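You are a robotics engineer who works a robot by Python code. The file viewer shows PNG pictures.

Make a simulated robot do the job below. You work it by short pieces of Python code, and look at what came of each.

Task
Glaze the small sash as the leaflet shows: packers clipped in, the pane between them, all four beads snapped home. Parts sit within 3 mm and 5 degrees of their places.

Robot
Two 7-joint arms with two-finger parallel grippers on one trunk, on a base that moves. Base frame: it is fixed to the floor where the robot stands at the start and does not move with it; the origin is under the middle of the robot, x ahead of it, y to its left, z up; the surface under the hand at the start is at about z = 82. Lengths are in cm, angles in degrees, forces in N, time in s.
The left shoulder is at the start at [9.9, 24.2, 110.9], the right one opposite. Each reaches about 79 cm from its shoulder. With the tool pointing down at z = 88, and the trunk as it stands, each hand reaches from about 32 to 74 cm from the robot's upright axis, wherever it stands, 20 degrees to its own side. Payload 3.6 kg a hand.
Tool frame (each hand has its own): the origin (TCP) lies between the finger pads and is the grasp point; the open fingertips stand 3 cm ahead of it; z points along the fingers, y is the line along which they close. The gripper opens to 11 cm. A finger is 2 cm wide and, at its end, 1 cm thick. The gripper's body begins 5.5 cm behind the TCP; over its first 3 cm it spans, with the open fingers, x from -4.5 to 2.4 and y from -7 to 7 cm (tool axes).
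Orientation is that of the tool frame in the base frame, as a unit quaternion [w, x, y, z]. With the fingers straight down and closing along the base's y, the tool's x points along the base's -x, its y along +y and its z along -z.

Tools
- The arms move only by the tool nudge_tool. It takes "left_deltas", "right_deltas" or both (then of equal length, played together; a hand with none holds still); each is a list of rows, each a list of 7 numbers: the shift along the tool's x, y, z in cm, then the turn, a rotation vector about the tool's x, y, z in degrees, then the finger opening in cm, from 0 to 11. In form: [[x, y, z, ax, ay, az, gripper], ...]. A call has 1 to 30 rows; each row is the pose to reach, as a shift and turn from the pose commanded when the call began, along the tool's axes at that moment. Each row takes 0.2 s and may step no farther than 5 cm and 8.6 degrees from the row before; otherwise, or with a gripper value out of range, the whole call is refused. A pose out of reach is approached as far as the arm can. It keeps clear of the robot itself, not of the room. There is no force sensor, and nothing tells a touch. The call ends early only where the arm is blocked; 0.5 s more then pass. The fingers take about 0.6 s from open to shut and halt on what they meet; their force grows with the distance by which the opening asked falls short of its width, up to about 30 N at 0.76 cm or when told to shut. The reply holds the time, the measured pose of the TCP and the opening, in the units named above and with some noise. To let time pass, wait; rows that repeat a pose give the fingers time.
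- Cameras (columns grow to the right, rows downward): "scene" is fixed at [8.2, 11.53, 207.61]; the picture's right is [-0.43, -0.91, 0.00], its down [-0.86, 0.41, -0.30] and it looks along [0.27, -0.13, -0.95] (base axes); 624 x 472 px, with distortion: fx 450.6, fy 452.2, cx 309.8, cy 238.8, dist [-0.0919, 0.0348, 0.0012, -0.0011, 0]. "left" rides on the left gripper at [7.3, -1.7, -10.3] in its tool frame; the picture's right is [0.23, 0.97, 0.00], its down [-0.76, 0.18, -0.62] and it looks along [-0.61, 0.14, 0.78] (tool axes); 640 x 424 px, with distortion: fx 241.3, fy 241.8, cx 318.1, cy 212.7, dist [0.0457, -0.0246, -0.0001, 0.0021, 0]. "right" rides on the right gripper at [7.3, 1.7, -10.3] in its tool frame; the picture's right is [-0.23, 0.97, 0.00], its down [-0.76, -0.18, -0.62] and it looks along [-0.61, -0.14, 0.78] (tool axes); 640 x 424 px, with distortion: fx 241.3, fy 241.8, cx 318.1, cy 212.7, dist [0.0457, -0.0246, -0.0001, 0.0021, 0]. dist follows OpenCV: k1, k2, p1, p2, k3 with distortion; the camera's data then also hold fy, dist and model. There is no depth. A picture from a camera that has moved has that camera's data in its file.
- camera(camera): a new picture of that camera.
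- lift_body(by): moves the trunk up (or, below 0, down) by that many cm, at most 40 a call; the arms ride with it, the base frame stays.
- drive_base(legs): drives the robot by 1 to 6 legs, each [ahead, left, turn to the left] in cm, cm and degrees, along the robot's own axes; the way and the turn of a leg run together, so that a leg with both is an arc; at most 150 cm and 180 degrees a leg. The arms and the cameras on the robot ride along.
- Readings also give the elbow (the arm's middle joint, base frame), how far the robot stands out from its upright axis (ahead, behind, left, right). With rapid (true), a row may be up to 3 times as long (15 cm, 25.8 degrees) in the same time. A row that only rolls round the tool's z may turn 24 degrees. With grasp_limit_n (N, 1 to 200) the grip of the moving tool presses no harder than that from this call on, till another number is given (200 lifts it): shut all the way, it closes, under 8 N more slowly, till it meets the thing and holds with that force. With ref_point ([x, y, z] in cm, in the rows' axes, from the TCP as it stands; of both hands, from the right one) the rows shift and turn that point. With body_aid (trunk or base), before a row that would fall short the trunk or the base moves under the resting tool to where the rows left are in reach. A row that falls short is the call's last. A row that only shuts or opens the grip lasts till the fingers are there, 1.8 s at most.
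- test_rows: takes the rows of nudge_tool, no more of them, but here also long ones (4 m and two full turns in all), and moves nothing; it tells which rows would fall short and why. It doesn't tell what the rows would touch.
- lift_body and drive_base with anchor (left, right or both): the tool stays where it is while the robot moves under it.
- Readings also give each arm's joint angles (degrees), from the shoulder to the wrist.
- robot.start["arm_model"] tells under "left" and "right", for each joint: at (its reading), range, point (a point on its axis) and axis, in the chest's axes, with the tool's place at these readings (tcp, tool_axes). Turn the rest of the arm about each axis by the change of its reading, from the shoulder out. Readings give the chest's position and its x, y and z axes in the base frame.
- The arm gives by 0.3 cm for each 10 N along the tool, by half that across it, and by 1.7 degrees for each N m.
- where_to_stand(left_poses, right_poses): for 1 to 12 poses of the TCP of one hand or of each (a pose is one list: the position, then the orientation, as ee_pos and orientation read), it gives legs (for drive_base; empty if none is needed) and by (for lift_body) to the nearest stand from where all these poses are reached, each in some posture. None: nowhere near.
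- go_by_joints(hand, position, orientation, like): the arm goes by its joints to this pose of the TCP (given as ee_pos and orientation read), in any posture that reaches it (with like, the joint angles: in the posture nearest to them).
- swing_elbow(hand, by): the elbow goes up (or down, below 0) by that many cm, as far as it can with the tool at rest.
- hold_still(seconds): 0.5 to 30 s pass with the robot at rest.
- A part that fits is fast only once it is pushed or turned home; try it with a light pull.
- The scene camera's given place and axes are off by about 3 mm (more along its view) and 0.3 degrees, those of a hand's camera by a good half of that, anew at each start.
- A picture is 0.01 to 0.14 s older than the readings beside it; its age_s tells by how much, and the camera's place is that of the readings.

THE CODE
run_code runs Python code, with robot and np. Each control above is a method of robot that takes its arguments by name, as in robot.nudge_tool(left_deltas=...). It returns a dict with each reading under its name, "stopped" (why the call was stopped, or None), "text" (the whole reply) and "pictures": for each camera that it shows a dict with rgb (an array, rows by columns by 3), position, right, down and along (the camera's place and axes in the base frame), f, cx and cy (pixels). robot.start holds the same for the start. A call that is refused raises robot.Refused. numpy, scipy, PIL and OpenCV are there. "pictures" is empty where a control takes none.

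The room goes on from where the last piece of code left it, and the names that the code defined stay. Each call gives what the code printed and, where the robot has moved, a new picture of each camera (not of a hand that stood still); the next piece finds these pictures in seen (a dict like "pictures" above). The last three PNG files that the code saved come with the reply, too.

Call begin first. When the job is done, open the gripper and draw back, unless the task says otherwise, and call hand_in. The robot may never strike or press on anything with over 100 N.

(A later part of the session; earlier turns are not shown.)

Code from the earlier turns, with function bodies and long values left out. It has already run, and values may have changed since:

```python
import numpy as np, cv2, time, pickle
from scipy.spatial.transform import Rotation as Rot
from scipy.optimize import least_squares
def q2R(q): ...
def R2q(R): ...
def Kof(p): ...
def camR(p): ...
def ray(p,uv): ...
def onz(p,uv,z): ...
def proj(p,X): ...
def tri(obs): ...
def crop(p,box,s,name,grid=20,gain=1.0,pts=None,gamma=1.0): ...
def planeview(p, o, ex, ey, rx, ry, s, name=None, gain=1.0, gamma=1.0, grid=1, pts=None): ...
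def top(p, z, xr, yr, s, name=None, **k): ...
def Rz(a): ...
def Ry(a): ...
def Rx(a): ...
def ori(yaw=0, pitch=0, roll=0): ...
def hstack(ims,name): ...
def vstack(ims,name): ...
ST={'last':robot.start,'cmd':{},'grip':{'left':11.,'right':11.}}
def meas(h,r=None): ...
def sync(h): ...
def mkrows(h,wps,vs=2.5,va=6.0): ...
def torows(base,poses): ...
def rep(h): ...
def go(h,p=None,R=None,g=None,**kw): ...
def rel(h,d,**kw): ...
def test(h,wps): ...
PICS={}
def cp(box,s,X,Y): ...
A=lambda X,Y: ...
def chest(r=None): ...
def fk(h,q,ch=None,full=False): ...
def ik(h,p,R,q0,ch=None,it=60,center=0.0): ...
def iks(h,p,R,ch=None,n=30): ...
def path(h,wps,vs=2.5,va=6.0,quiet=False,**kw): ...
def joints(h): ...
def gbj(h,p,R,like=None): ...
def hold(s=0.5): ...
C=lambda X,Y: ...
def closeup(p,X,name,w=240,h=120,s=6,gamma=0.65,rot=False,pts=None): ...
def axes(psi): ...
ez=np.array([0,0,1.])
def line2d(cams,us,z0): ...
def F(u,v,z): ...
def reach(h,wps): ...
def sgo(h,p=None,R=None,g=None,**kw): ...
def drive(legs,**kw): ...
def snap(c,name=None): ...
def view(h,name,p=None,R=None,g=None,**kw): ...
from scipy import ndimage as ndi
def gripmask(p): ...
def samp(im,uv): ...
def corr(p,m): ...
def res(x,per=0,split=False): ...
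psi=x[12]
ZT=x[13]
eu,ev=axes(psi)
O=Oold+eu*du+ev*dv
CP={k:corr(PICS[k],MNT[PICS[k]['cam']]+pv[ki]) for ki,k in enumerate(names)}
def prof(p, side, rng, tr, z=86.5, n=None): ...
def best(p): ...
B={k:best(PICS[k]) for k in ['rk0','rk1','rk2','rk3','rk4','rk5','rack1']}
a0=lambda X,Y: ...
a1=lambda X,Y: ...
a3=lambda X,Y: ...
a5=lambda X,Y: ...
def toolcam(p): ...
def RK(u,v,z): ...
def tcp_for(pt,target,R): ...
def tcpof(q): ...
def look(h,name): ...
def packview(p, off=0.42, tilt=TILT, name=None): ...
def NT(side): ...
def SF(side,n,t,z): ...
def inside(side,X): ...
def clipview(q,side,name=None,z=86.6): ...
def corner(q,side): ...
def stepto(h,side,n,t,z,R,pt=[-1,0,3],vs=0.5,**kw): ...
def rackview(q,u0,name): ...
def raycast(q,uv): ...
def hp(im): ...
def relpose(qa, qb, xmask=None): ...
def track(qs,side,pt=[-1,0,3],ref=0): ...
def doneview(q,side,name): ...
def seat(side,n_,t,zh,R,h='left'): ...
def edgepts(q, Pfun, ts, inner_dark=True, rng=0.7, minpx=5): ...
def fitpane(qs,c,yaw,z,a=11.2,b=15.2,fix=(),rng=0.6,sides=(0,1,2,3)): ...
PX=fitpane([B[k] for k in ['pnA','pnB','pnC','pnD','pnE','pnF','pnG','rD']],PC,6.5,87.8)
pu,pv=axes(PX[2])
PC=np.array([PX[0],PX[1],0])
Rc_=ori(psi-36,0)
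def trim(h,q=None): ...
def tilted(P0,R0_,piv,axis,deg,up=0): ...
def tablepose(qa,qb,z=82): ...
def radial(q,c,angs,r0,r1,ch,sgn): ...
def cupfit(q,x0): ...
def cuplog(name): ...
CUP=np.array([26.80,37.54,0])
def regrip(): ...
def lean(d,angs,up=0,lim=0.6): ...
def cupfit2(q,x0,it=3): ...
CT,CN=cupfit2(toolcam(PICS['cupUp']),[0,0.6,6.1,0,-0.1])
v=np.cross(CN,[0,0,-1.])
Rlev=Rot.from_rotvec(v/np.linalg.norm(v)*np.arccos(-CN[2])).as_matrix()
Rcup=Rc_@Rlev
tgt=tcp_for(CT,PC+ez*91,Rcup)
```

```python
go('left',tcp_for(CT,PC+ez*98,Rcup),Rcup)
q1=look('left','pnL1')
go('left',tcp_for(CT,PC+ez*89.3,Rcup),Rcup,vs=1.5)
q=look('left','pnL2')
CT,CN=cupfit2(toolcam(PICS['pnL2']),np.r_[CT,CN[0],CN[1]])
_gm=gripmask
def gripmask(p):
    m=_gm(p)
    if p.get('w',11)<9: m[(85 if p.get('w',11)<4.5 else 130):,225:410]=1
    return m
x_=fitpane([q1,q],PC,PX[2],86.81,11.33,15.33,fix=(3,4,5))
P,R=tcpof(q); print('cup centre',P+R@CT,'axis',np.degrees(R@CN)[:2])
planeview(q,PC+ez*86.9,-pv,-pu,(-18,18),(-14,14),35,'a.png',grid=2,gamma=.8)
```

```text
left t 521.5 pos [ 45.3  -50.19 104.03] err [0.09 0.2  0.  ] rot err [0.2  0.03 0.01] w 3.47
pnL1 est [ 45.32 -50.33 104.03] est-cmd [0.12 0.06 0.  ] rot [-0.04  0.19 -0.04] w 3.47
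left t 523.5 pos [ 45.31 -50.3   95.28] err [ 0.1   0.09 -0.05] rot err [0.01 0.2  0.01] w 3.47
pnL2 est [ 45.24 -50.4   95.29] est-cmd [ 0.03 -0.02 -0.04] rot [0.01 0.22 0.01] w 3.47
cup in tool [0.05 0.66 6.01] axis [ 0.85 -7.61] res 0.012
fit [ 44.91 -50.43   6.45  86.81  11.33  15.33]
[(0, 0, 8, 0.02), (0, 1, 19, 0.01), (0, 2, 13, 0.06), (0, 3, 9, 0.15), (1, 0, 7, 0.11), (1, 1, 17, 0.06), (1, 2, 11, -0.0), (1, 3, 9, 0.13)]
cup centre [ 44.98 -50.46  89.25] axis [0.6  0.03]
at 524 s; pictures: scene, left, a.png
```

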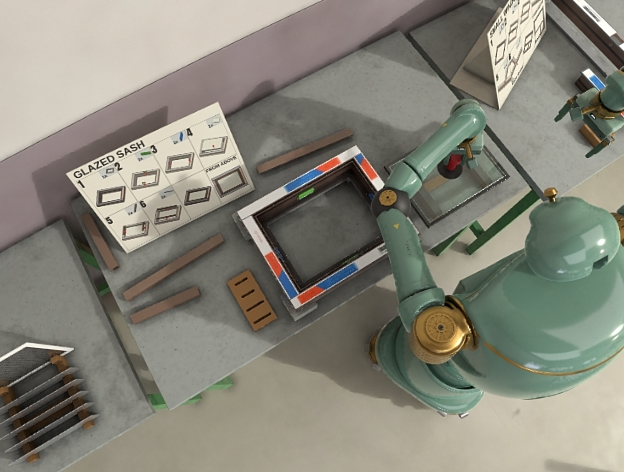

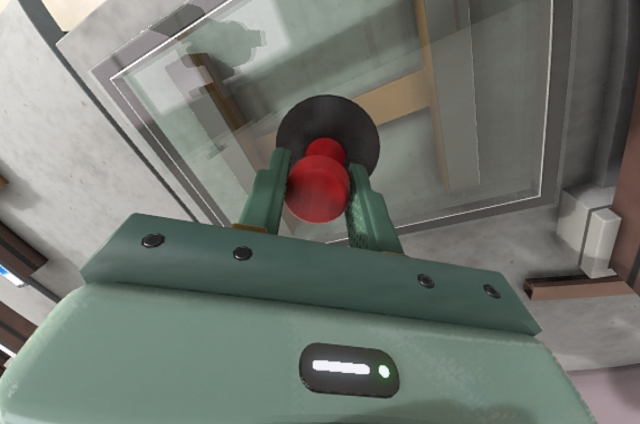

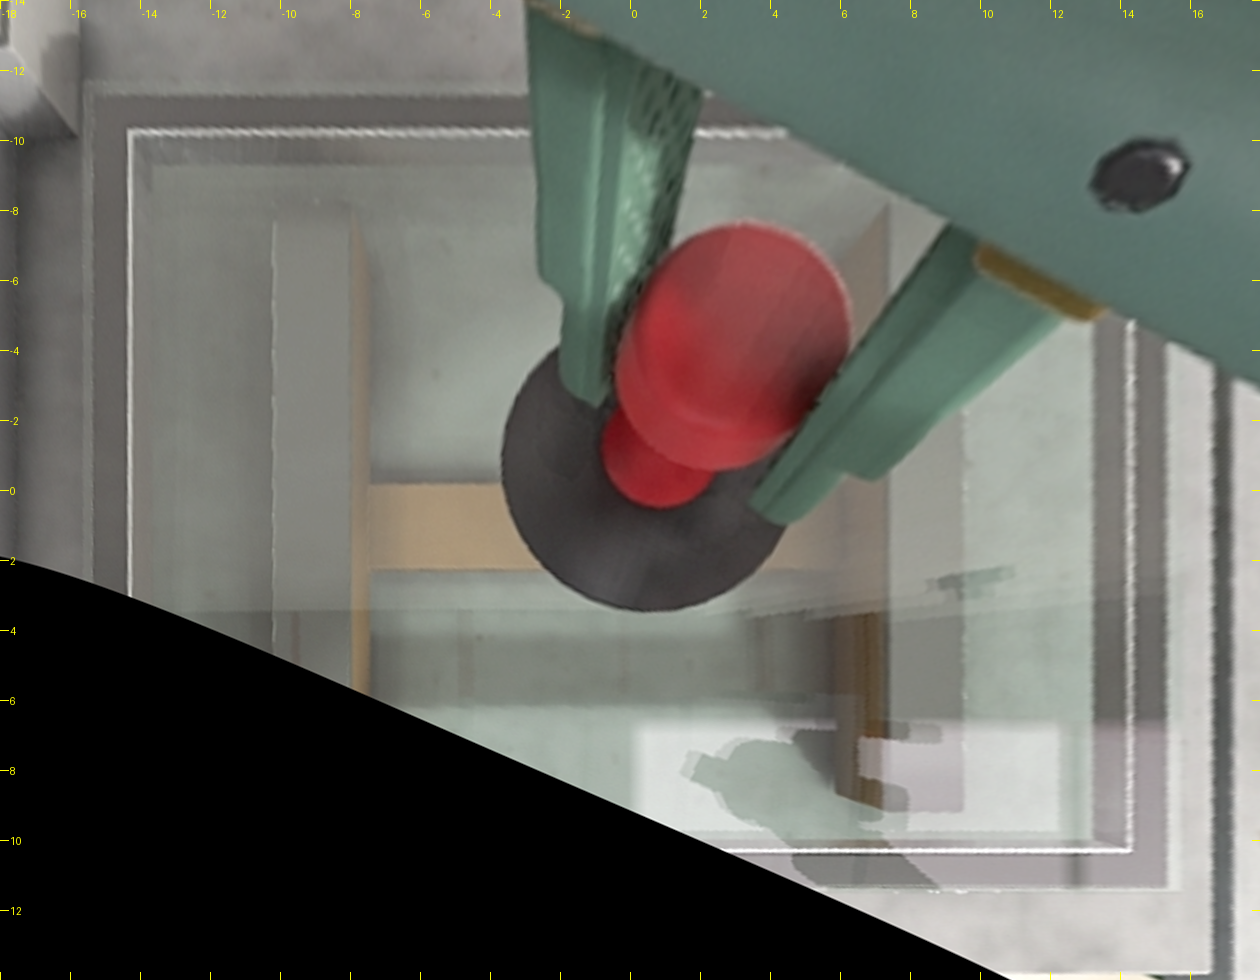

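```python
PC=np.array([44.94,-50.43,0])
for z in (88.0,87.6,87.4,87.2,87.0,86.8):
    go('left',tcp_for(CT,PC+ez*z,Rcup),Rcup,vs=.4,quiet=True); hold(); q=best(snap('left')); P,R=tcpof(q); print(z,'cup',P+R@CT,'err',P-ST['cmd']['left'][0])
    if (P-ST['cmd']['left'][0])[2]>0.42: break
```

```text
88.0 cup [ 45.04 -50.43  87.94] err [ 0.12 -0.   -0.06]
87.6 cup [ 44.9  -50.45  87.65] err [-0.03 -0.02  0.05]
87.4 cup [ 45.   -50.49  87.57] err [ 0.04 -0.06  0.17]
87.2 cup [ 45.01 -50.48  87.56] err [ 0.05 -0.05  0.37]
87.0 cup [ 44.95 -50.47  87.59] err [ 0.   -0.04  0.59]
at 529 s; pictures: scene, left
```

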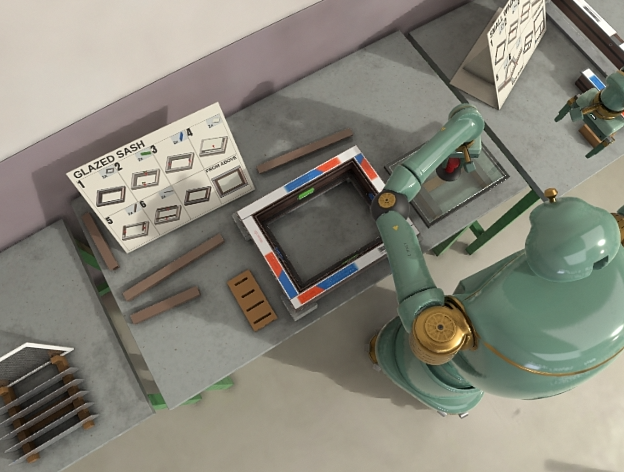

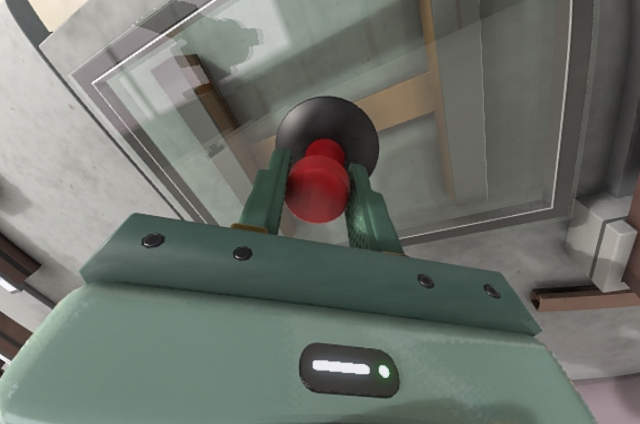

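```python
go('left',tcp_for(CT,PC+ez*87.55,Rcup),Rcup,vs=.4,quiet=True)
go('left',g=6.0)
KP=np.array([44.97,-50.47,87.57+5.6])
go('left',KP,Rc_,va=3)
q=look('left','kn1'); c,n=cupfit2(toolcam(PICS['kn1']),[0,0,5.6,0,0])
P,R=tcpof(q); print('cup',P+R@c,np.degrees(R@n)[:2])
```

```text
left t 530.5 pos [ 45.18 -50.42  93.59] err [ 0.01 -0.05 -0.  ] rot err [ 0.07 -0.04  0.13] w 6.02
left t 531.5 pos [ 44.97 -50.39  93.12] err [ 0.    0.08 -0.05] rot err [ 0.03  0.11 -0.03] w 6.02
kn1 est [ 44.93 -50.43  93.12] est-cmd [-0.04  0.04 -0.05] rot [-0.17  0.1   0.01] w 6.02
cup in tool [-0.1   0.01  5.53] axis [1.13 0.18] res 0.039
cup [ 45.01 -50.49  87.59] [-0.79  0.88]
at 532 s; pictures: scene, left
```

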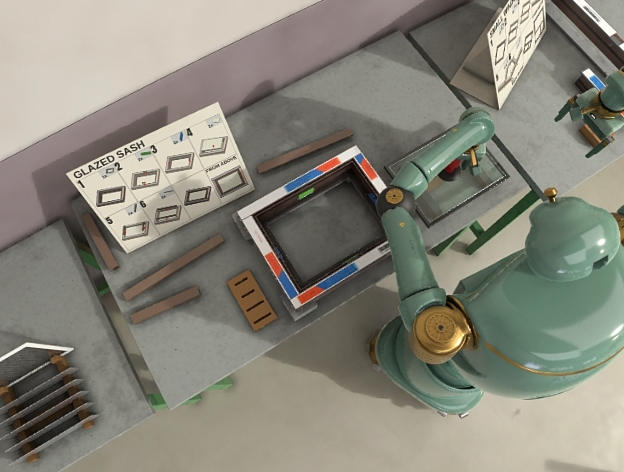

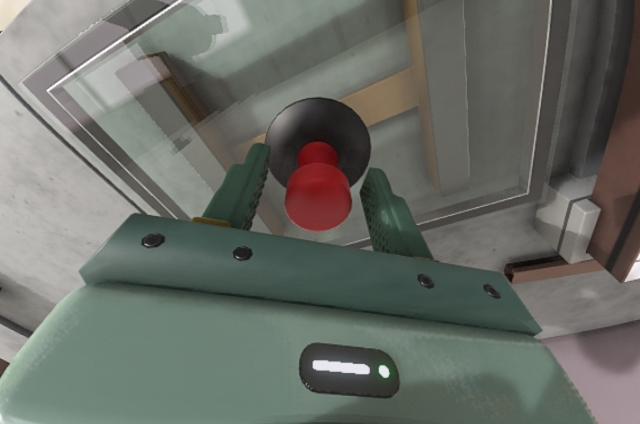

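```python
KP=np.array([45.0,-50.5,92.85])
go('left',KP,Rc_,vs=.5); go('left',g=4.0); go('left',g=0)
go('left',KP-ez*0.45,vs=.3); hold(1); go('left',KP,vs=.3)
q0=look('left','lift0')
for dz in (0.3,0.7,1.5):
    go('left',KP+ez*dz,vs=.2); q=look('left','lift%g'%dz)
hold(3); q=look('left','lift_h')
a=crop(PICS['lift0'],(0,0,640,260),2.3,None,grid=40);b=crop(PICS['lift_h'],(0,0,640,260),2.3,None,grid=40);vstack([a,b],'a.png')
```

```text
left t 532.5 pos [ 45.05 -50.53  92.89] err [ 0.05 -0.03  0.04] rot err [-0.11  0.03  0.08] w 6.02
left t 533.1 pos [ 45.02 -50.63  92.86] err [ 0.02 -0.13  0.01] rot err [-0.11  0.03  0.08] w 3.99
left t 533.7 pos [ 44.97 -50.63  92.87] err [-0.03 -0.13  0.02] rot err [-0.   -0.    0.08] w 3.47
left t 534.3 pos [ 44.96 -50.62  92.88] err [-0.04 -0.12  0.48] rot err [-0.03 -0.11  0.08] w 3.47
left t 535.9 pos [ 44.97 -50.62  92.88] err [-0.03 -0.12  0.03] rot err [-0.14 -0.08 -0.03] w 3.47
lift0 est [ 44.98 -50.56  92.91] est-cmd [-0.02 -0.06  0.06] rot [-0.09  0.06  0.06] w 3.47
left t 537.1 pos [ 44.95 -50.6   92.88] err [-0.05 -0.1  -0.27] rot err [-0.11  0.03  0.08] w 3.47
lift0.3 est [ 44.95 -50.54  92.92] est-cmd [-0.05 -0.04 -0.23] rot [-0.12  0.02  0.06] w 3.47
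left t 538.5 pos [ 44.97 -50.47  92.92] err [-0.03  0.03 -0.63] rot err [ 0.03  0.11 -0.03] w 3.47
lift0.7 est [ 45.04 -50.46  92.96] est-cmd [ 0.04  0.04 -0.59] rot [-0.08  0.23  0.09] w 3.47
left t 540.7 pos [ 45.04 -50.48  94.26] err [ 0.04  0.02 -0.09] rot err [-0.05  0.25  0.19] w 3.47
lift1.5 est [ 45.08 -50.42  94.32] est-cmd [ 0.08  0.08 -0.03] rot [-0.11  0.16  0.1 ] w 3.47
lift_h est [ 45.11 -50.42  94.34] est-cmd [ 0.11  0.08 -0.01] rot [-0.11  0.16  0.11] w 3.47
at 545 s; pictures: scene, left, a.png
```

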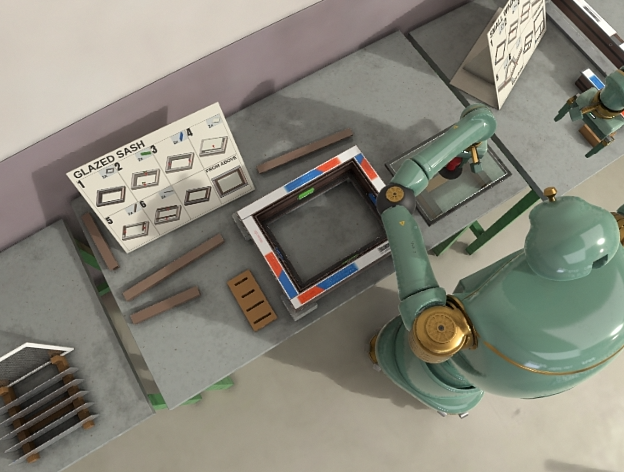

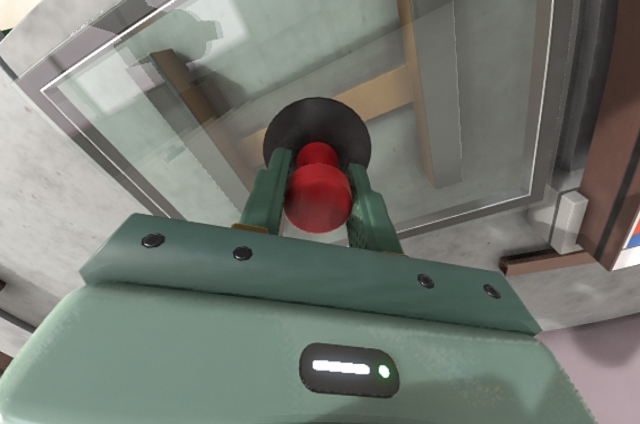

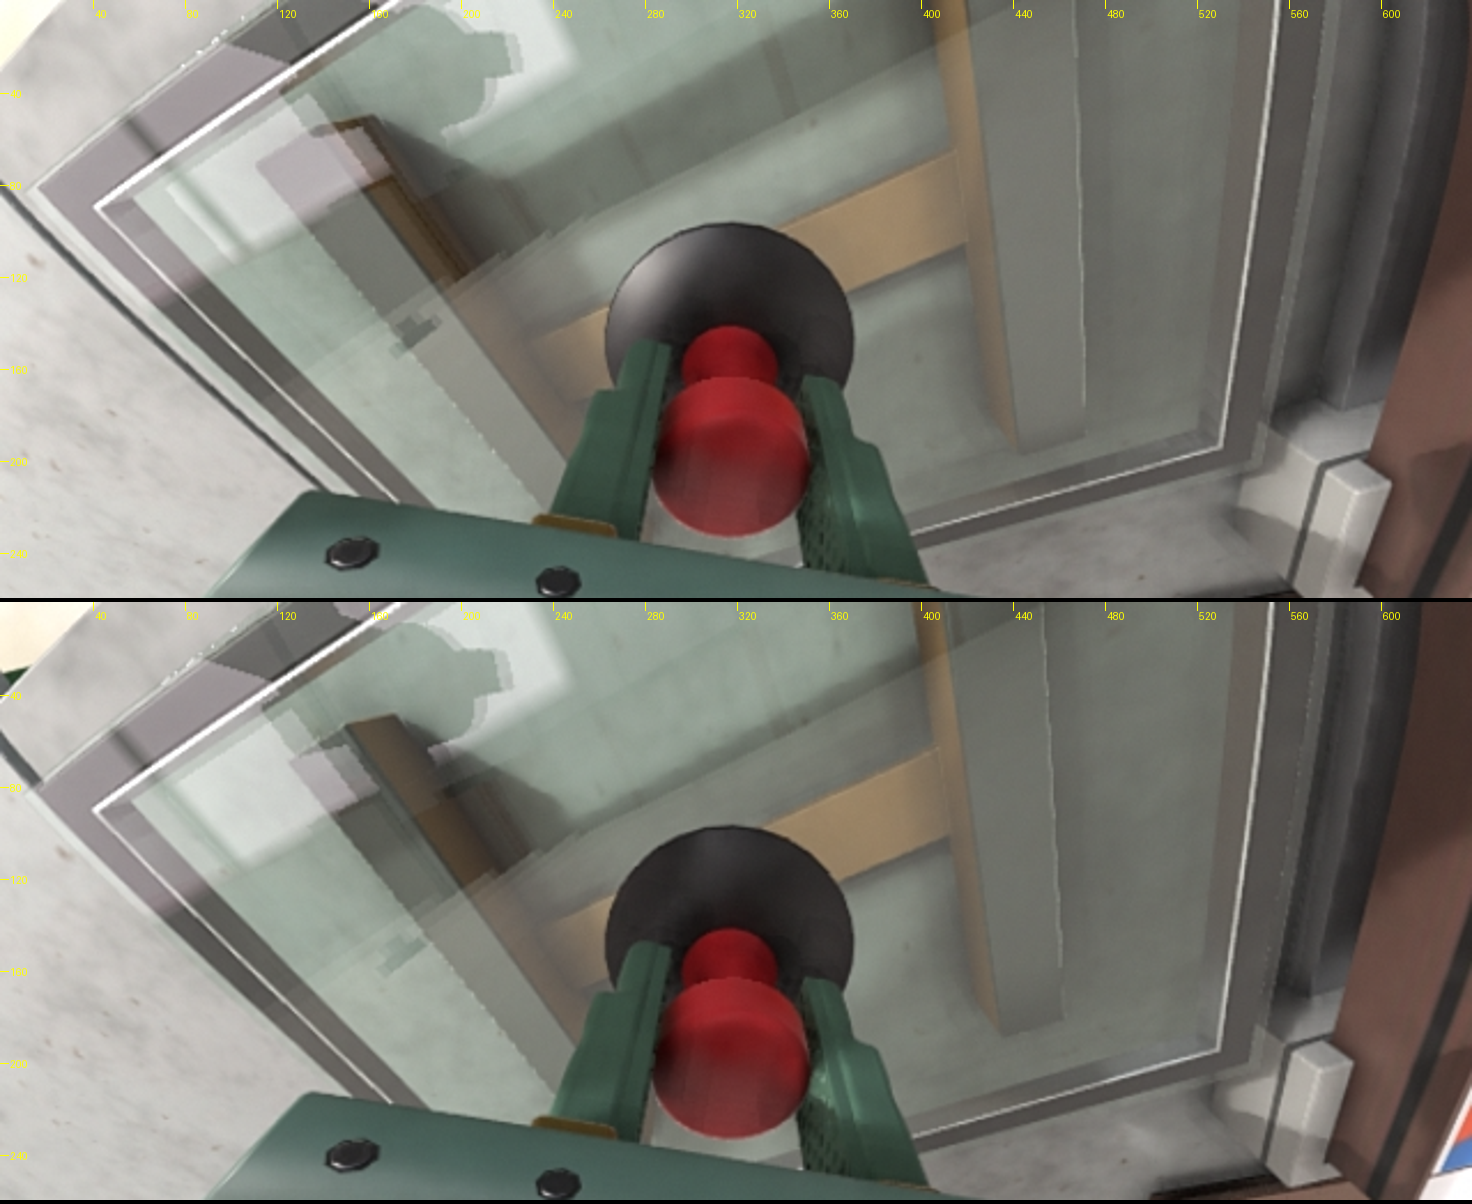

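```python
def ridgepts(q,Pfun,ts,rng=0.5):
    im=q['rgb'].astype(float);G=ndi.spline_filter(im@np.array([.3,.59,.11]));m=gripmask(q);out=[]
    s=np.linspace(-rng,rng,61)
    for t in ts:
        uv=proj(q,np.array([Pfun(t,a) for a in s]))
        if uv.min()<3 or uv[:,0].max()>636 or uv[:,1].max()>420: continue
        if m[uv[:,1].astype(int),uv[:,0].astype(int)].any(): continue
        g=samp(G,uv);i=np.argmax(g)
        if i<12 or i>48: continue
        base=max(g[i-12],g[i+12])
        if g[i]-base<10: continue
        w=np.clip(g[i-10:i+11]-(g[i]+base)/2,0,None); ii=(w*np.arange(i-10,i+11)).sum()/w.sum()
        out.append([np.interp(ii,np.arange(61),uv[:,j]) for j in(0,1)])
    return np.array(out).reshape(-1,2)
def ridgeobs(q,C,Rp,ab,rng=.5):
    obs=[]
    for sd in range(4):
        N=[Rp[:,0],Rp[:,1],-Rp[:,0],-Rp[:,1]][sd];T=np.cross(Rp[:,2],N);h=ab[sd%2];L=ab[1-sd%2]
        pts=ridgepts(q,lambda t,s:C+N*(h+s)+T*t,np.arange(-L+.6,L-.5,0.4),rng)
        if len(pts)>3: obs.append((sd,pts))
    return obs
def ridgeres(q,obs,C,Rp,ab):
    o=[]
    for sd,pts in obs:
        N=[Rp[:,0],Rp[:,1],-Rp[:,0],-Rp[:,1]][sd];d=ray(q,pts);t=((C-q['position'])@Rp[:,2])/(d@Rp[:,2])
        o.append((q['position']+d*t[:,None]-C)@N-ab[sd%2])
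    return o
qs_=[B[k] for k in ['pnA','pnB','pnC','pnD','pnE','pnG','rD','pnL1','pnL2','kn1','lift0']]
x=np.array([44.94,-50.43,87.0,6.46,10.25,14.25])
ob=[ridgeobs(q,x[:3],Rz(x[3]),x[4:]) for q in qs_]
s=least_squares(lambda x:np.concatenate([np.concatenate(ridgeres(q,o,x[:3],Rz(x[3]),x[4:])) for q,o in zip(qs_,ob)]),x,loss='soft_l1',f_scale=.04)
print(s.x,np.std(s.fun)); RX=s.x; AB=RX[4:]
def panefit(q,C,Rp,rng=.6,verbose=True):
    for it in range(2):
        o=ridgeobs(q,C,Rp,AB,rng)
        f=lambda x:np.concatenate(ridgeres(q,o,C+x[:3],Rot.from_rotvec(x[3:],degrees=True).as_matrix()@Rp,AB))
        s=least_squares(f,np.zeros(6),loss='soft_l1',f_scale=.02); C=C+s.x[:3];Rp=Rot.from_rotvec(s.x[3:],degrees=True).as_matrix()@Rp;rng=.5
    if verbose: print('  n',[(a,len(b)) for a,b in o],'res',np.std(s.fun).round(3))
    return C,Rp
for k in ('lift0','lift1.5','lift_h'):
    q=B[k];P,R=tcpof(q);C,Rp=panefit(q,RX[:3]+ez*(P[2]-92.9),Rz(RX[3]))
    print(k,C,Rot.from_matrix(Rp).as_rotvec(degrees=True),'in tool',R.T@(C-P))
PT=(R.T@(C-P),R.T@Rp)
```

```text
[ 44.97 -50.44  86.89   6.42  10.22  14.23] 0.058025176955704943
  n [(0, 12), (1, 31), (2, 21), (3, 16)] res 0.008
lift0 [ 44.91 -50.51  87.  ] [-0.05 -0.01  6.43] in tool [0.09 0.03 5.91]
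  n [(0, 12), (1, 31), (2, 22), (3, 16)] res 0.009
lift1.5 [ 45.03 -50.36  88.42] [-0.67 -0.32  6.41] in tool [0.06 0.04 5.9 ]
  n [(0, 11), (1, 31), (2, 22), (3, 16)] res 0.008
lift_h [ 45.06 -50.37  88.43] [-0.66 -0.39  6.39] in tool [0.06 0.04 5.91]
at 545 s; pictures: none, as the robot has not moved
```

```python
def panepose(C,Rp=None):
    Rp=Rz(psi) if Rp is None else Rp
    R=Rp@PT[1].T; return C-R@PT[0],R
P,R=panepose(np.array([45.0,-50.45,96.5])); print(reach('left',[(P,R),panepose(O+ez*96.5),panepose(O+ez*87.5)]))
go('left',P,R,vs=1.0)
P,R=panepose(O+ez*96.5); go('left',P,R,vs=1.2)
P,R=panepose(O+ez*93.6); go('left',P,R,vs=0.6)
q=look('left','over1')
P,R=tcpof(q);C,Rp=panefit(q,P+R@PT[0],R@PT[1]);print('in tool',R.T@(C-P),'pane',inside(0,C),Rot.from_matrix(Rp@Rz(-psi)).as_rotvec(degrees=True))
print(joints('left'))
crop(q,(0,0,640,260),2.3,'a.png',grid=40,gamma=.8)
```

```text
True
left t 547.0 pos [ 45.18 -50.54 102.35] err [ 0.09  0.03 -0.06] rot err [-0.21  0.17 -0.12] w 3.47
left t 555.0 pos [ 44.46 -10.19 102.33] err [ 0.01  0.15 -0.08] rot err [ 0.07 -0.14  0.24] w 3.47
left t 556.5 pos [ 44.45 -10.13  99.51] err [-0.    0.21  0.  ] rot err [ 0.07 -0.14  0.24] w 3.47
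over1 est [ 44.44 -10.15  99.51] est-cmd [-0.01  0.18  0.01] rot [-0.04  0.    0.22] w 3.47
  n [(0, 11), (1, 31), (2, 22), (3, 16)] res 0.007
in tool [0.   0.04 5.91] pane [ 0.05  0.14 93.6 ] [-0.33 -0.48  0.13]
[  88.6   57.3  -66.6  109.5  137.4 -133.3   70.7]
at 557 s; pictures: scene, left, a.png
```

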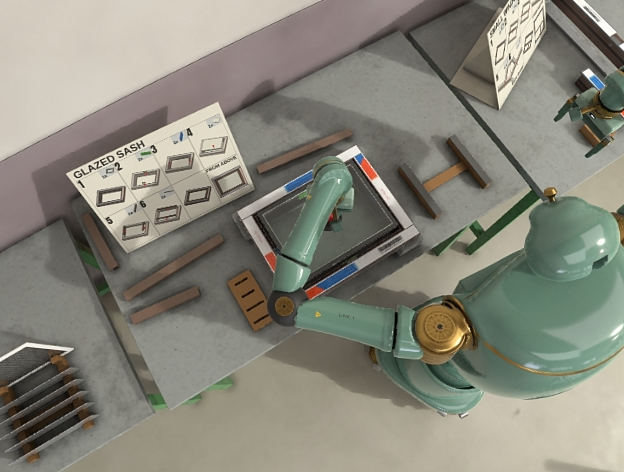

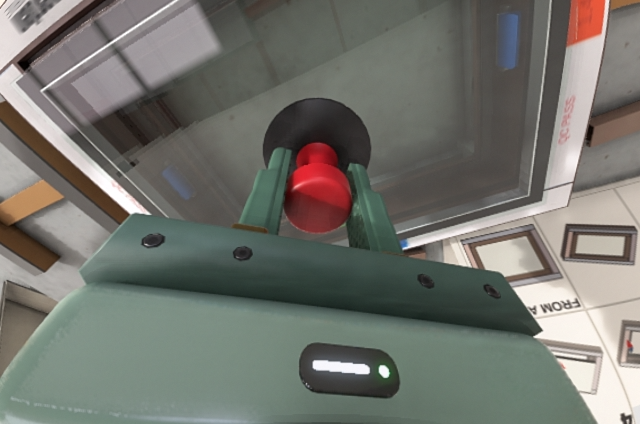

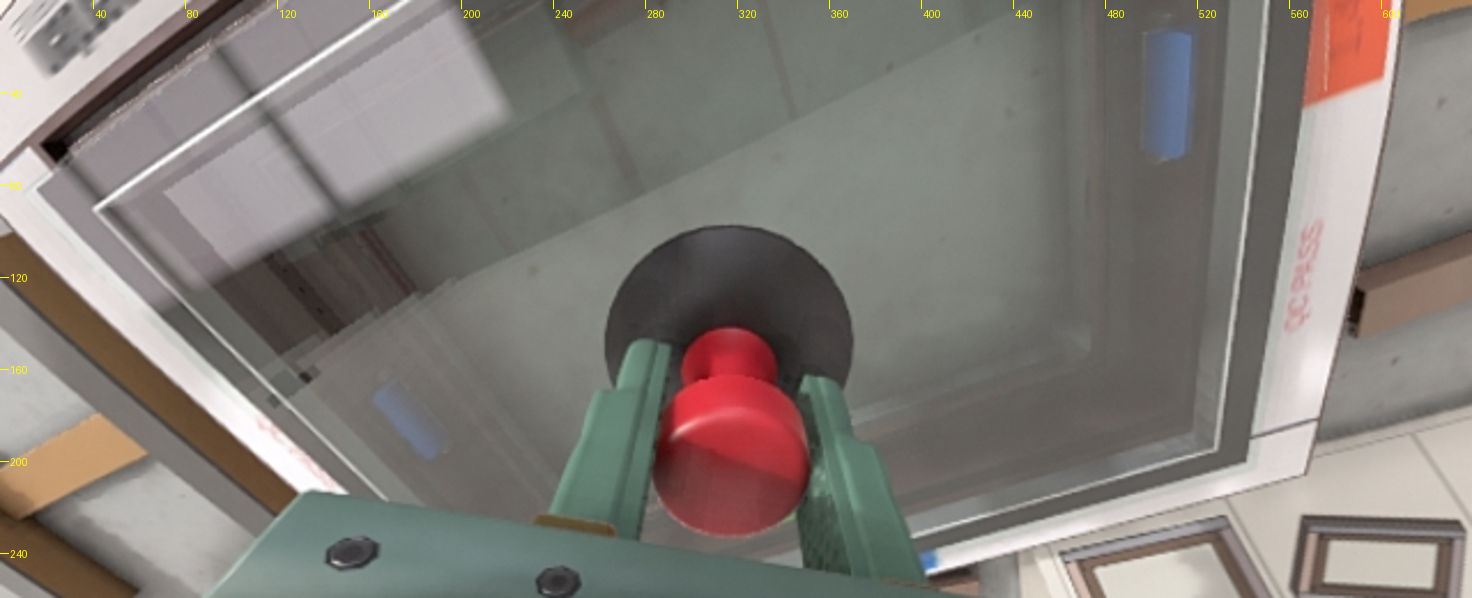

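```python
WIN=12.95
def locframe(q,verbose=True):
    q2=q
    for it in range(2):
        obs=[]
        for sd in range(4):
            N,T=NT(sd);h=WIN+4*(sd%2);L=WIN+4*(1-sd%2)
            pts=edgepts(q2,lambda t,s:O+N*(h+s)+T*t+ez*ZT,np.arange(-L+.5,L-.4,0.4),rng=.3,minpx=6)
            if len(pts)>3: obs.append((sd,pts))
        def f(v):
            qq=corr(q,v);return np.concatenate([((onz(qq,pts,ZT)-O)@NT(sd)[0]-WIN-4*(sd%2))/0.04 for sd,pts in obs]+[v/np.array([.06]*3+[.05]*3)*2])
        s=least_squares(f,np.zeros(6),loss='soft_l1',f_scale=1.5); q2=corr(q,s.x)
    if verbose: print('  loc',s.x,[(sd,len(p),round(float(np.median((onz(q2,p,ZT)-O)@NT(sd)[0]-WIN-4*(sd%2))),2)) for sd,p in obs])
    return q2
for k in ('lA','lE','rB'): locframe(CP[k])
def panestate(name,loc=True):
    global PT
    hold(); q=best(snap('left',name)); 
    if loc: q=locframe(q)
    B[name]=q; P,R=tcpof(q);C,Rp=panefit(q,P+R@PT[0],R@PT[1],verbose=False)
    PT=(R.T@(C-P),R.T@Rp)
    print(name,'in tool',PT[0],'pane u,v,z',inside(0,C),'rot(u,v,z)',Rot.from_matrix(Rp@Rz(-psi)).as_rotvec(degrees=True)@np.c_[eu,ev,ez],'tcp-cmd',P-ST['cmd']['left'][0]); return q
q=panestate('over2',loc=False)
ST['cmd']['left']=tcpof(q)
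P,R=panepose(O+ez*92.5); go('left',P,R,vs=0.4,quiet=True); q=panestate('over3')
ST['cmd']['left']=tcpof(q)
P,R=panepose(O+ez*90.9); go('left',P,R,vs=0.4,quiet=True); q=panestate('over4')
planeview(q,O+ez*ZT,-ev,-eu,(-21,21),(-17,17),33,'a.png',grid=2,gamma=.8)
```

```text
loc [-0.01 -0.01  0.02  0.    0.01 -0.03] [(0, 9, -0.01), (1, 45, 0.0), (3, 41, -0.0)]
  loc [-0.   -0.01  0.01  0.    0.01 -0.01] [(1, 35, 0.0), (2, 36, -0.0), (3, 39, 0.0)]
  loc [ 0.01 -0.    0.02 -0.   -0.01  0.01] [(0, 26, 0.01), (1, 28, -0.0), (2, 44, 0.0), (3, 26, -0.01)]
over2 in tool [0.   0.04 5.91] pane u,v,z [ 0.05  0.15 93.6 ] rot(u,v,z) [-0.4  -0.44  0.12] tcp-cmd [-0.01  0.19  0.01]
  loc [ 0.09 -0.01  0.04 -0.01  0.02  0.03] [(0, 16, -0.01), (1, 36, -0.0), (2, 14, -0.0), (3, 24, 0.0)]
over3 in tool [0.   0.04 5.91] pane u,v,z [ 0.05 -0.06 92.42] rot(u,v,z) [-0.2  -0.01  0.04] tcp-cmd [ 0.06 -0.04 -0.08]
  loc [ 0.03  0.05  0.09 -0.02  0.03 -0.02] [(0, 16, 0.01), (1, 36, 0.0), (2, 9, 0.01), (3, 20, -0.0)]
over4 in tool [-0.01  0.04  5.91] pane u,v,z [-0.03 -0.09 90.9 ] rot(u,v,z) [-0.19 -0.08  0.02] tcp-cmd [-0.03 -0.07 -0.  ]
at 562 s; pictures: scene, left, a.png
```

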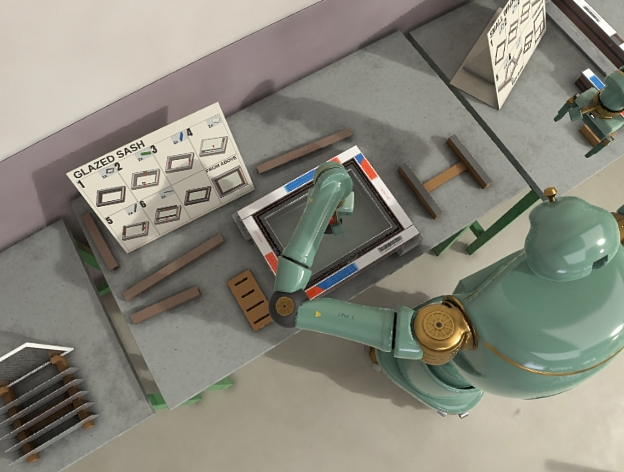

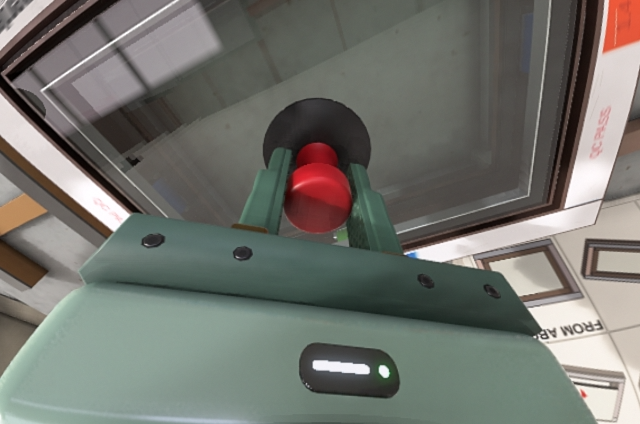

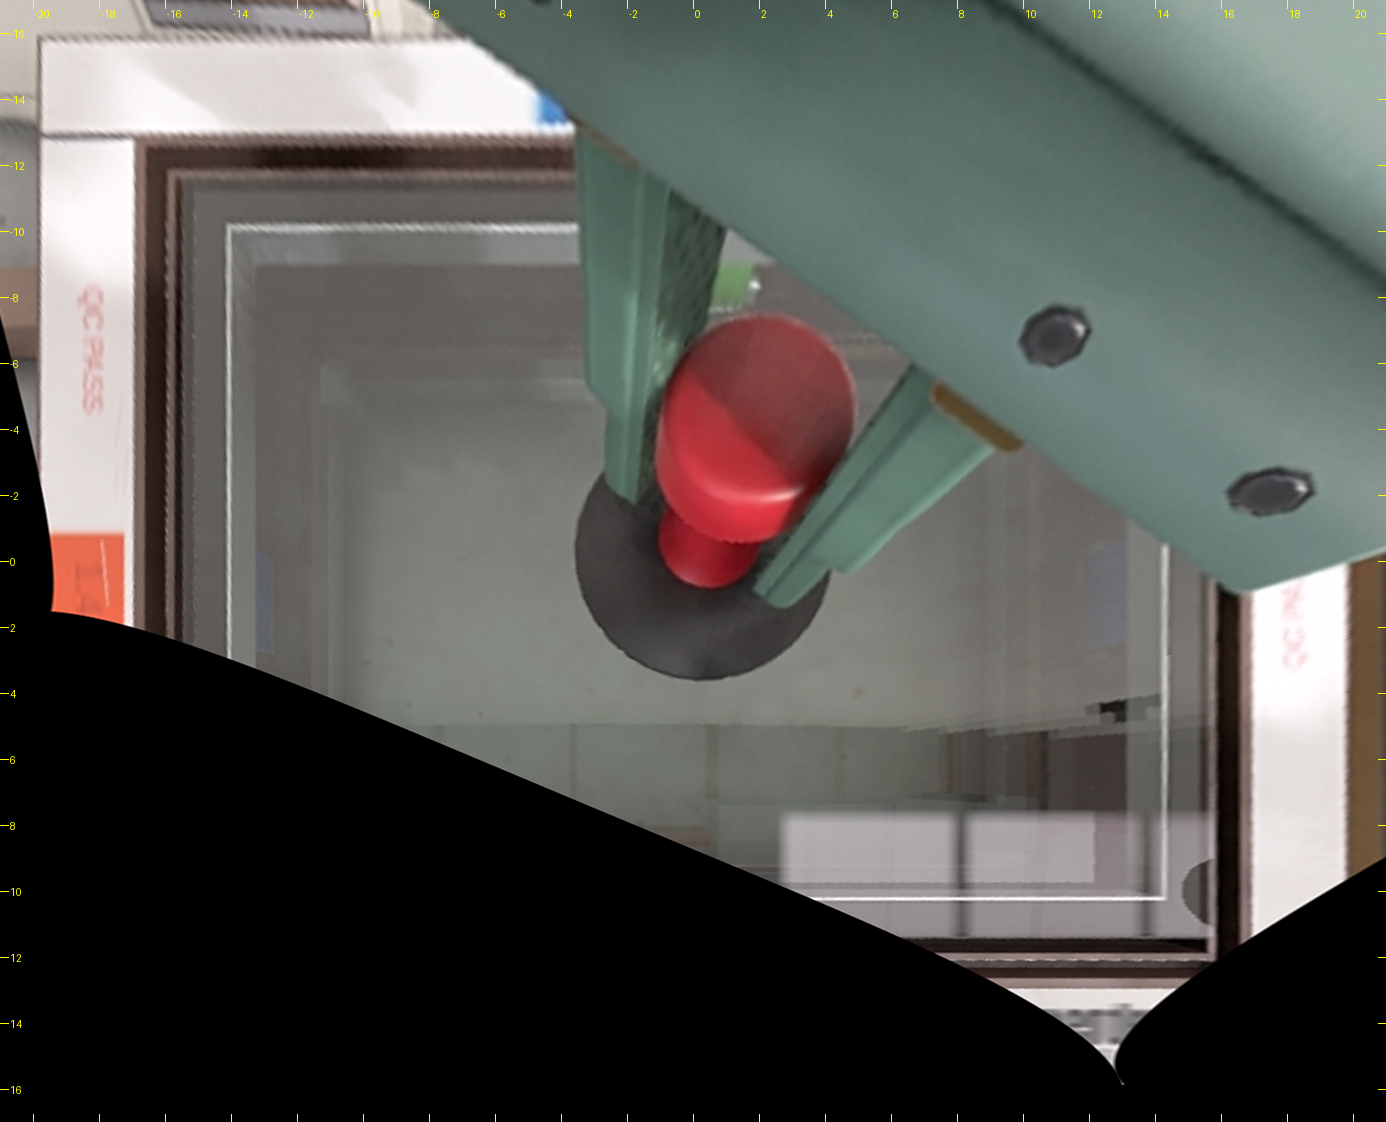

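```python
off=np.array([0.02,0.07,0.])
Rcmd=ST['cmd']['left'][1]; Pbase=ST['cmd']['left'][0]-ez*90.9
for z in (90.5,90.2,89.9,89.5,89.1,88.7,88.45):
    go('left',Pbase+ez*z+eu*off[0]+ev*off[1],Rcmd,vs=0.2,quiet=True); q=panestate('dn%g'%z)
    P,R=tcpof(q);C=inside(0,P+R@PT[0]); tilt=Rot.from_matrix(R@PT[1]@Rz(-psi)).as_rotvec(degrees=True)
    if C[2]-z>0.2 or np.abs(tilt[:2]).max()>0.7: print('contact'); break
    off[:2]-=0.5*C[:2]
```

```text
loc [-0.01  0.04  0.08 -0.02  0.    0.02] [(0, 16, -0.0), (1, 36, 0.01), (2, 8, -0.0), (3, 18, 0.0)]
dn90.5 in tool [-0.01  0.04  5.91] pane u,v,z [-0.03 -0.07 90.53] rot(u,v,z) [-0.25 -0.11  0.03] tcp-cmd [-0.04 -0.11  0.03]
  loc [ 0.1   0.02 -0.04 -0.01  0.03  0.01] [(0, 15, -0.01), (1, 36, 0.0), (2, 7, -0.0), (3, 17, -0.0)]
dn90.2 in tool [-0.01  0.04  5.91] pane u,v,z [-0.    0.01 90.18] rot(u,v,z) [-0.28 -0.14  0.03] tcp-cmd [-0.04 -0.07 -0.01]
  loc [-0.    0.09  0.01 -0.01  0.    0.01] [(0, 15, -0.01), (1, 36, -0.0), (2, 5, 0.0), (3, 16, -0.0)]
dn89.9 in tool [-0.01  0.04  5.92] pane u,v,z [-0.05 -0.02 89.85] rot(u,v,z) [-0.27 -0.17  0.04] tcp-cmd [-0.08 -0.1  -0.04]
  loc [ 0.04  0.11  0.04 -0.04  0.03  0.02] [(0, 16, -0.01), (1, 36, 0.01), (2, 4, 0.0), (3, 15, 0.01)]
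dn89.5 in tool [-0.01  0.04  5.93] pane u,v,z [ 0.02 -0.05 89.53] rot(u,v,z) [-0.4  -0.24  0.02] tcp-cmd [-0.03 -0.13  0.05]
  loc [ 0.07 -0.07  0.05 -0.    0.03  0.01] [(0, 15, -0.01), (1, 36, 0.0), (3, 14, 0.0)]
dn89.1 in tool [-0.01  0.04  5.92] pane u,v,z [ 0.01  0.01 89.14] rot(u,v,z) [-0.24 -0.18  0.04] tcp-cmd [-0.04 -0.1   0.05]
  loc [-0.    0.06 -0.01 -0.01  0.    0.  ] [(0, 15, -0.01), (1, 31, 0.0), (3, 14, -0.0)]
dn88.7 in tool [-0.01  0.04  5.92] pane u,v,z [-0.08 -0.06 88.76] rot(u,v,z) [-0.21 -0.25  0.02] tcp-cmd [-0.12 -0.18  0.07]
  loc [ 0.02 -0.03  0.09 -0.    0.01  0.01] [(0, 15, -0.0), (1, 28, 0.0), (3, 12, 0.0)]
dn88.45 in tool [-0.01  0.03  5.92] pane u,v,z [ 0.05  0.01 88.45] rot(u,v,z) [-0.1  -0.14  0.06] tcp-cmd [-0.02 -0.11  0.02]
at 571 s; pictures: scene, left
```

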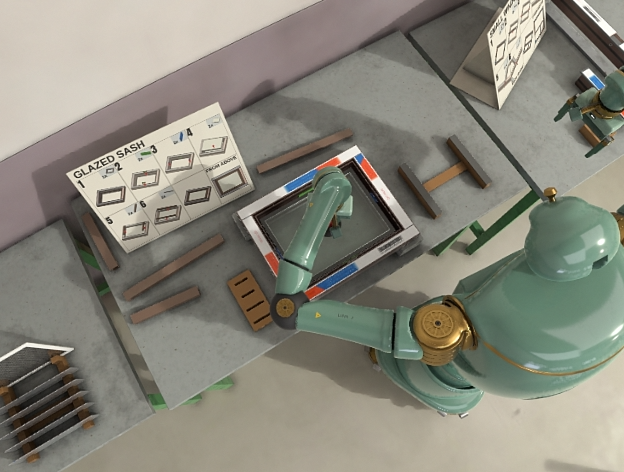

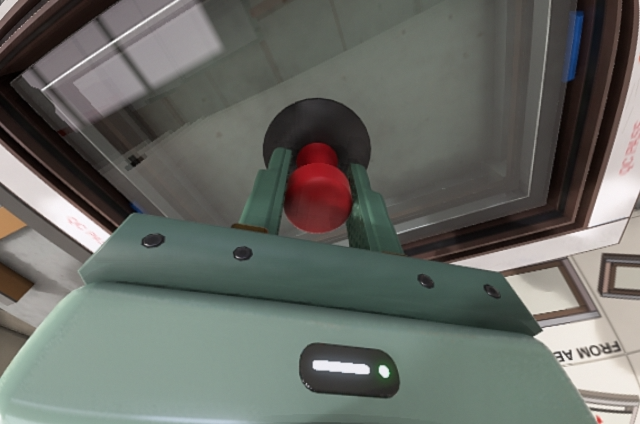

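```python
for z in (88.25,88.05,87.8,87.5,87.2):
    go('left',Pbase+ez*z+eu*off[0]+ev*off[1],Rcmd,vs=0.2,quiet=True); q=panestate('dn%g'%z)
```

```text
loc [ 0.04 -0.    0.   -0.    0.01  0.01] [(0, 15, -0.0), (1, 27, -0.0), (3, 12, 0.0)]
dn88.25 in tool [-0.01  0.04  5.94] pane u,v,z [ 0.    0.02 88.4 ] rot(u,v,z) [-0.14  0.03  0.03] tcp-cmd [-0.05 -0.12  0.18]
  loc [ 0.03 -0.    0.01 -0.    0.02  0.01] [(0, 15, -0.01), (1, 27, 0.0), (3, 12, 0.0)]
dn88.05 in tool [-0.01  0.01  5.93] pane u,v,z [ 0.03 -0.01 88.4 ] rot(u,v,z) [0.02 0.11 0.1 ] tcp-cmd [ 0.   -0.12  0.37]
  loc [ 0.05 -0.04  0.04  0.    0.02  0.01] [(0, 15, -0.0), (1, 28, 0.0), (3, 12, 0.01)]
dn87.8 in tool [-0.    0.05  5.95] pane u,v,z [ 0.02  0.02 88.4 ] rot(u,v,z) [-0.17 -0.   -0.01] tcp-cmd [-0.05 -0.13  0.64]
  loc [ 0.04 -0.06  0.02  0.    0.02  0.  ] [(0, 15, 0.0), (1, 28, 0.0), (3, 12, 0.0)]
dn87.5 in tool [0.   0.05 5.96] pane u,v,z [-0.    0.02 88.41] rot(u,v,z) [-0.13  0.02 -0.04] tcp-cmd [-0.08 -0.15  0.96]
  loc [ 0.03 -0.03  0.05  0.    0.01  0.01] [(0, 15, -0.01), (1, 28, 0.0), (3, 12, 0.0)]
dn87.2 in tool [0.01 0.04 5.96] pane u,v,z [-0.   -0.   88.41] rot(u,v,z) [-0.07  0.02  0.05] tcp-cmd [-0.09 -0.17  1.26]
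at 576 s; pictures: scene
```

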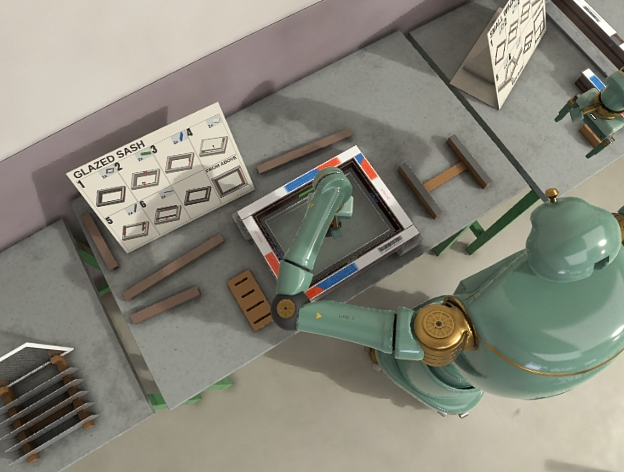

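```python
go('left',Pbase+ez*88.1+eu*off[0]+ev*off[1],Rcmd,vs=0.3)
go('left',g=7.0); q=panestate('rel1')
P,R=tcpof(q); PANE=(P+R@PT[0],R@PT[1])
c,n=cupfit2(toolcam(PICS['rel1']),[0,0,5.3,0,0]); KN=P+R@c; print('cup',inside(0,KN))
rel('left',[0,0,12])
sgo('left',[40,-12,108],ori(psi,0))
drive([[0,24,0]])
print(meas('left')[0],meas('right')[0])
Rp_=ori(psi-270,25)
print(reach('right',[([36,-44,110],ori(psi-180,0)),(F(0,-22,104),Rp_),(tcp_for([1,0,3],F(0,-11.5,87.5),Rp_),Rp_)]))
```

```text
left t 576.8 pos [ 44.5  -10.42  94.33] err [ 0.   -0.23  0.32] rot err [-0.15 -0.16  0.11] w 3.47
left t 578.1 pos [ 44.55 -10.24  94.13] err [ 0.05 -0.05  0.12] rot err [-0.12 -0.05  0.11] w 6.95
  loc [ 0.01 -0.01  0.08 -0.    0.01  0.01] [(0, 15, -0.0), (1, 25, 0.0), (3, 12, 0.0)]
rel1 in tool [-0.   -0.03  5.66] pane u,v,z [ 0.02  0.   88.4 ] rot(u,v,z) [-0.06  0.06  0.09] tcp-cmd [ 0.01 -0.07  0.05]
cup in tool [-0.09 -0.08  4.98] axis [2.24 0.19] res 0.029
cup [ 0.08 -0.11 89.08]
left t 580.1 pos [ 44.52 -10.24 105.96] err [ 0.02 -0.05 -0.05] rot err [-0.26 -0.13  0.11] w 6.95
left t 581.7 pos [ 39.96 -12.07 107.84] err [-0.04 -0.07 -0.16] rot err [ 0.46 -0.09 -0.06] w 6.95
stopped None base [-3.23, -15.8, 0.0]
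[ 40.07  11.63 107.93] [ 33.01 -50.31 111.94]
right hand would fall short: row 8, 9, 10 (row 8: joint 7 at its end (1 is at the shoulder); short by 0.8 cm and 65.0 degrees; another posture of the arm reaches the last pose; with body_aid the robot looks for a place from which the rows are in reach)
False
at 584 s; pictures: scene, right, left
```

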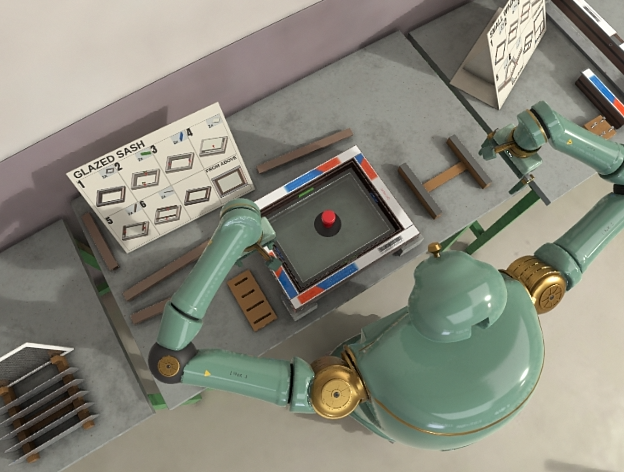

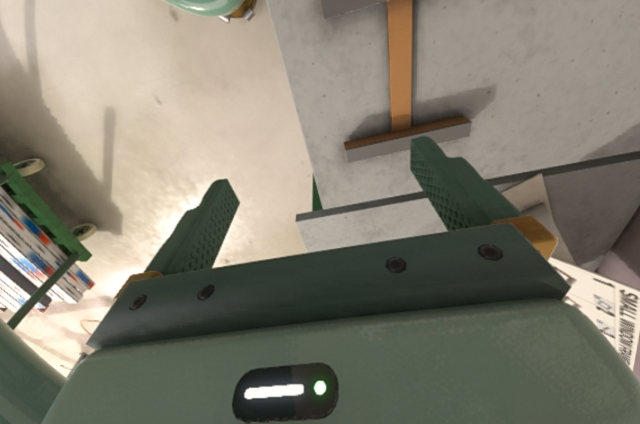

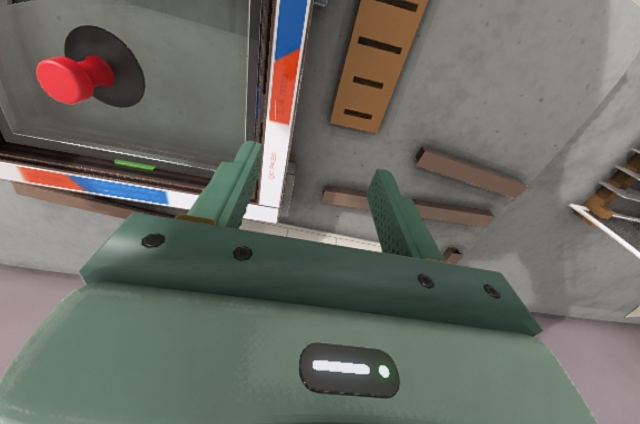

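```python
sgo('right',[37,-44,110],ori(psi-180,0),va=8)
sgo('right',F(0,-22,104),Rp_,va=8)
q=look('right','pr0')
go('right',g=0,grasp_limit_n=200)
sgo('right',tcp_for([1,0,3],F(0,-12.3,93),Rp_),Rp_)
sgo('right',tcp_for([1,0,3],F(0,-12.3,89.6),Rp_),Rp_,vs=1)
q=look('right','pr1'); P,R=tcpof(q); print(inside(0,P+R@[1,0,3]),joints('right'),ST['last']['right_elbow'])
KN=F(0.05,-0.08,0)
Rk=ori(psi,0)
print(reach('left',[(KN+ez*103,Rk),(KN+ez*94.4,Rk),(KN+ez*95+ev*2,Rot.from_rotvec(np.cross(ez,ev)*np.radians(22)).as_matrix()@Rk)]))
```

```text
right t 588.0 pos [ 36.86 -43.76 110.1 ] err [-0.14  0.24  0.1 ] rot err [ 0.01 -0.23  0.05] w 10.99
right t 591.4 pos [ 46.85 -32.06 103.9 ] err [ 0.    0.02 -0.1 ] rot err [-0.3  -0.24 -0.23] w 10.99
pr0 est [ 46.89 -32.03 103.92] est-cmd [ 0.05  0.05 -0.08] rot [-0.32 -0.23 -0.19] w 10.99
right t 593.1 pos [ 46.86 -32.05 103.88] err [ 0.01  0.03 -0.12] rot err [ 0.06 -0.38 -0.26] w 0.01
right t 594.6 pos [ 46.07 -22.6   96.18] err [0.28 0.2  0.04] rot err [-0.02 -0.31 -0.24] w 0.01
right t 595.8 pos [ 45.98 -22.77  92.75] err [0.19 0.03 0.01] rot err [-0.02 -0.31 -0.24] w 0.01
pr1 est [ 45.89 -22.82  92.77] est-cmd [ 0.1  -0.02  0.03] rot [-0.11 -0.3  -0.22] w 0.01
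[  0.11 -12.34  89.63] [  86.5   35.   -78.2  102.5 -114.1   88.4  122.2] [32.14, -56.07, 107.65]
True
at 596 s; pictures: scene, right
```

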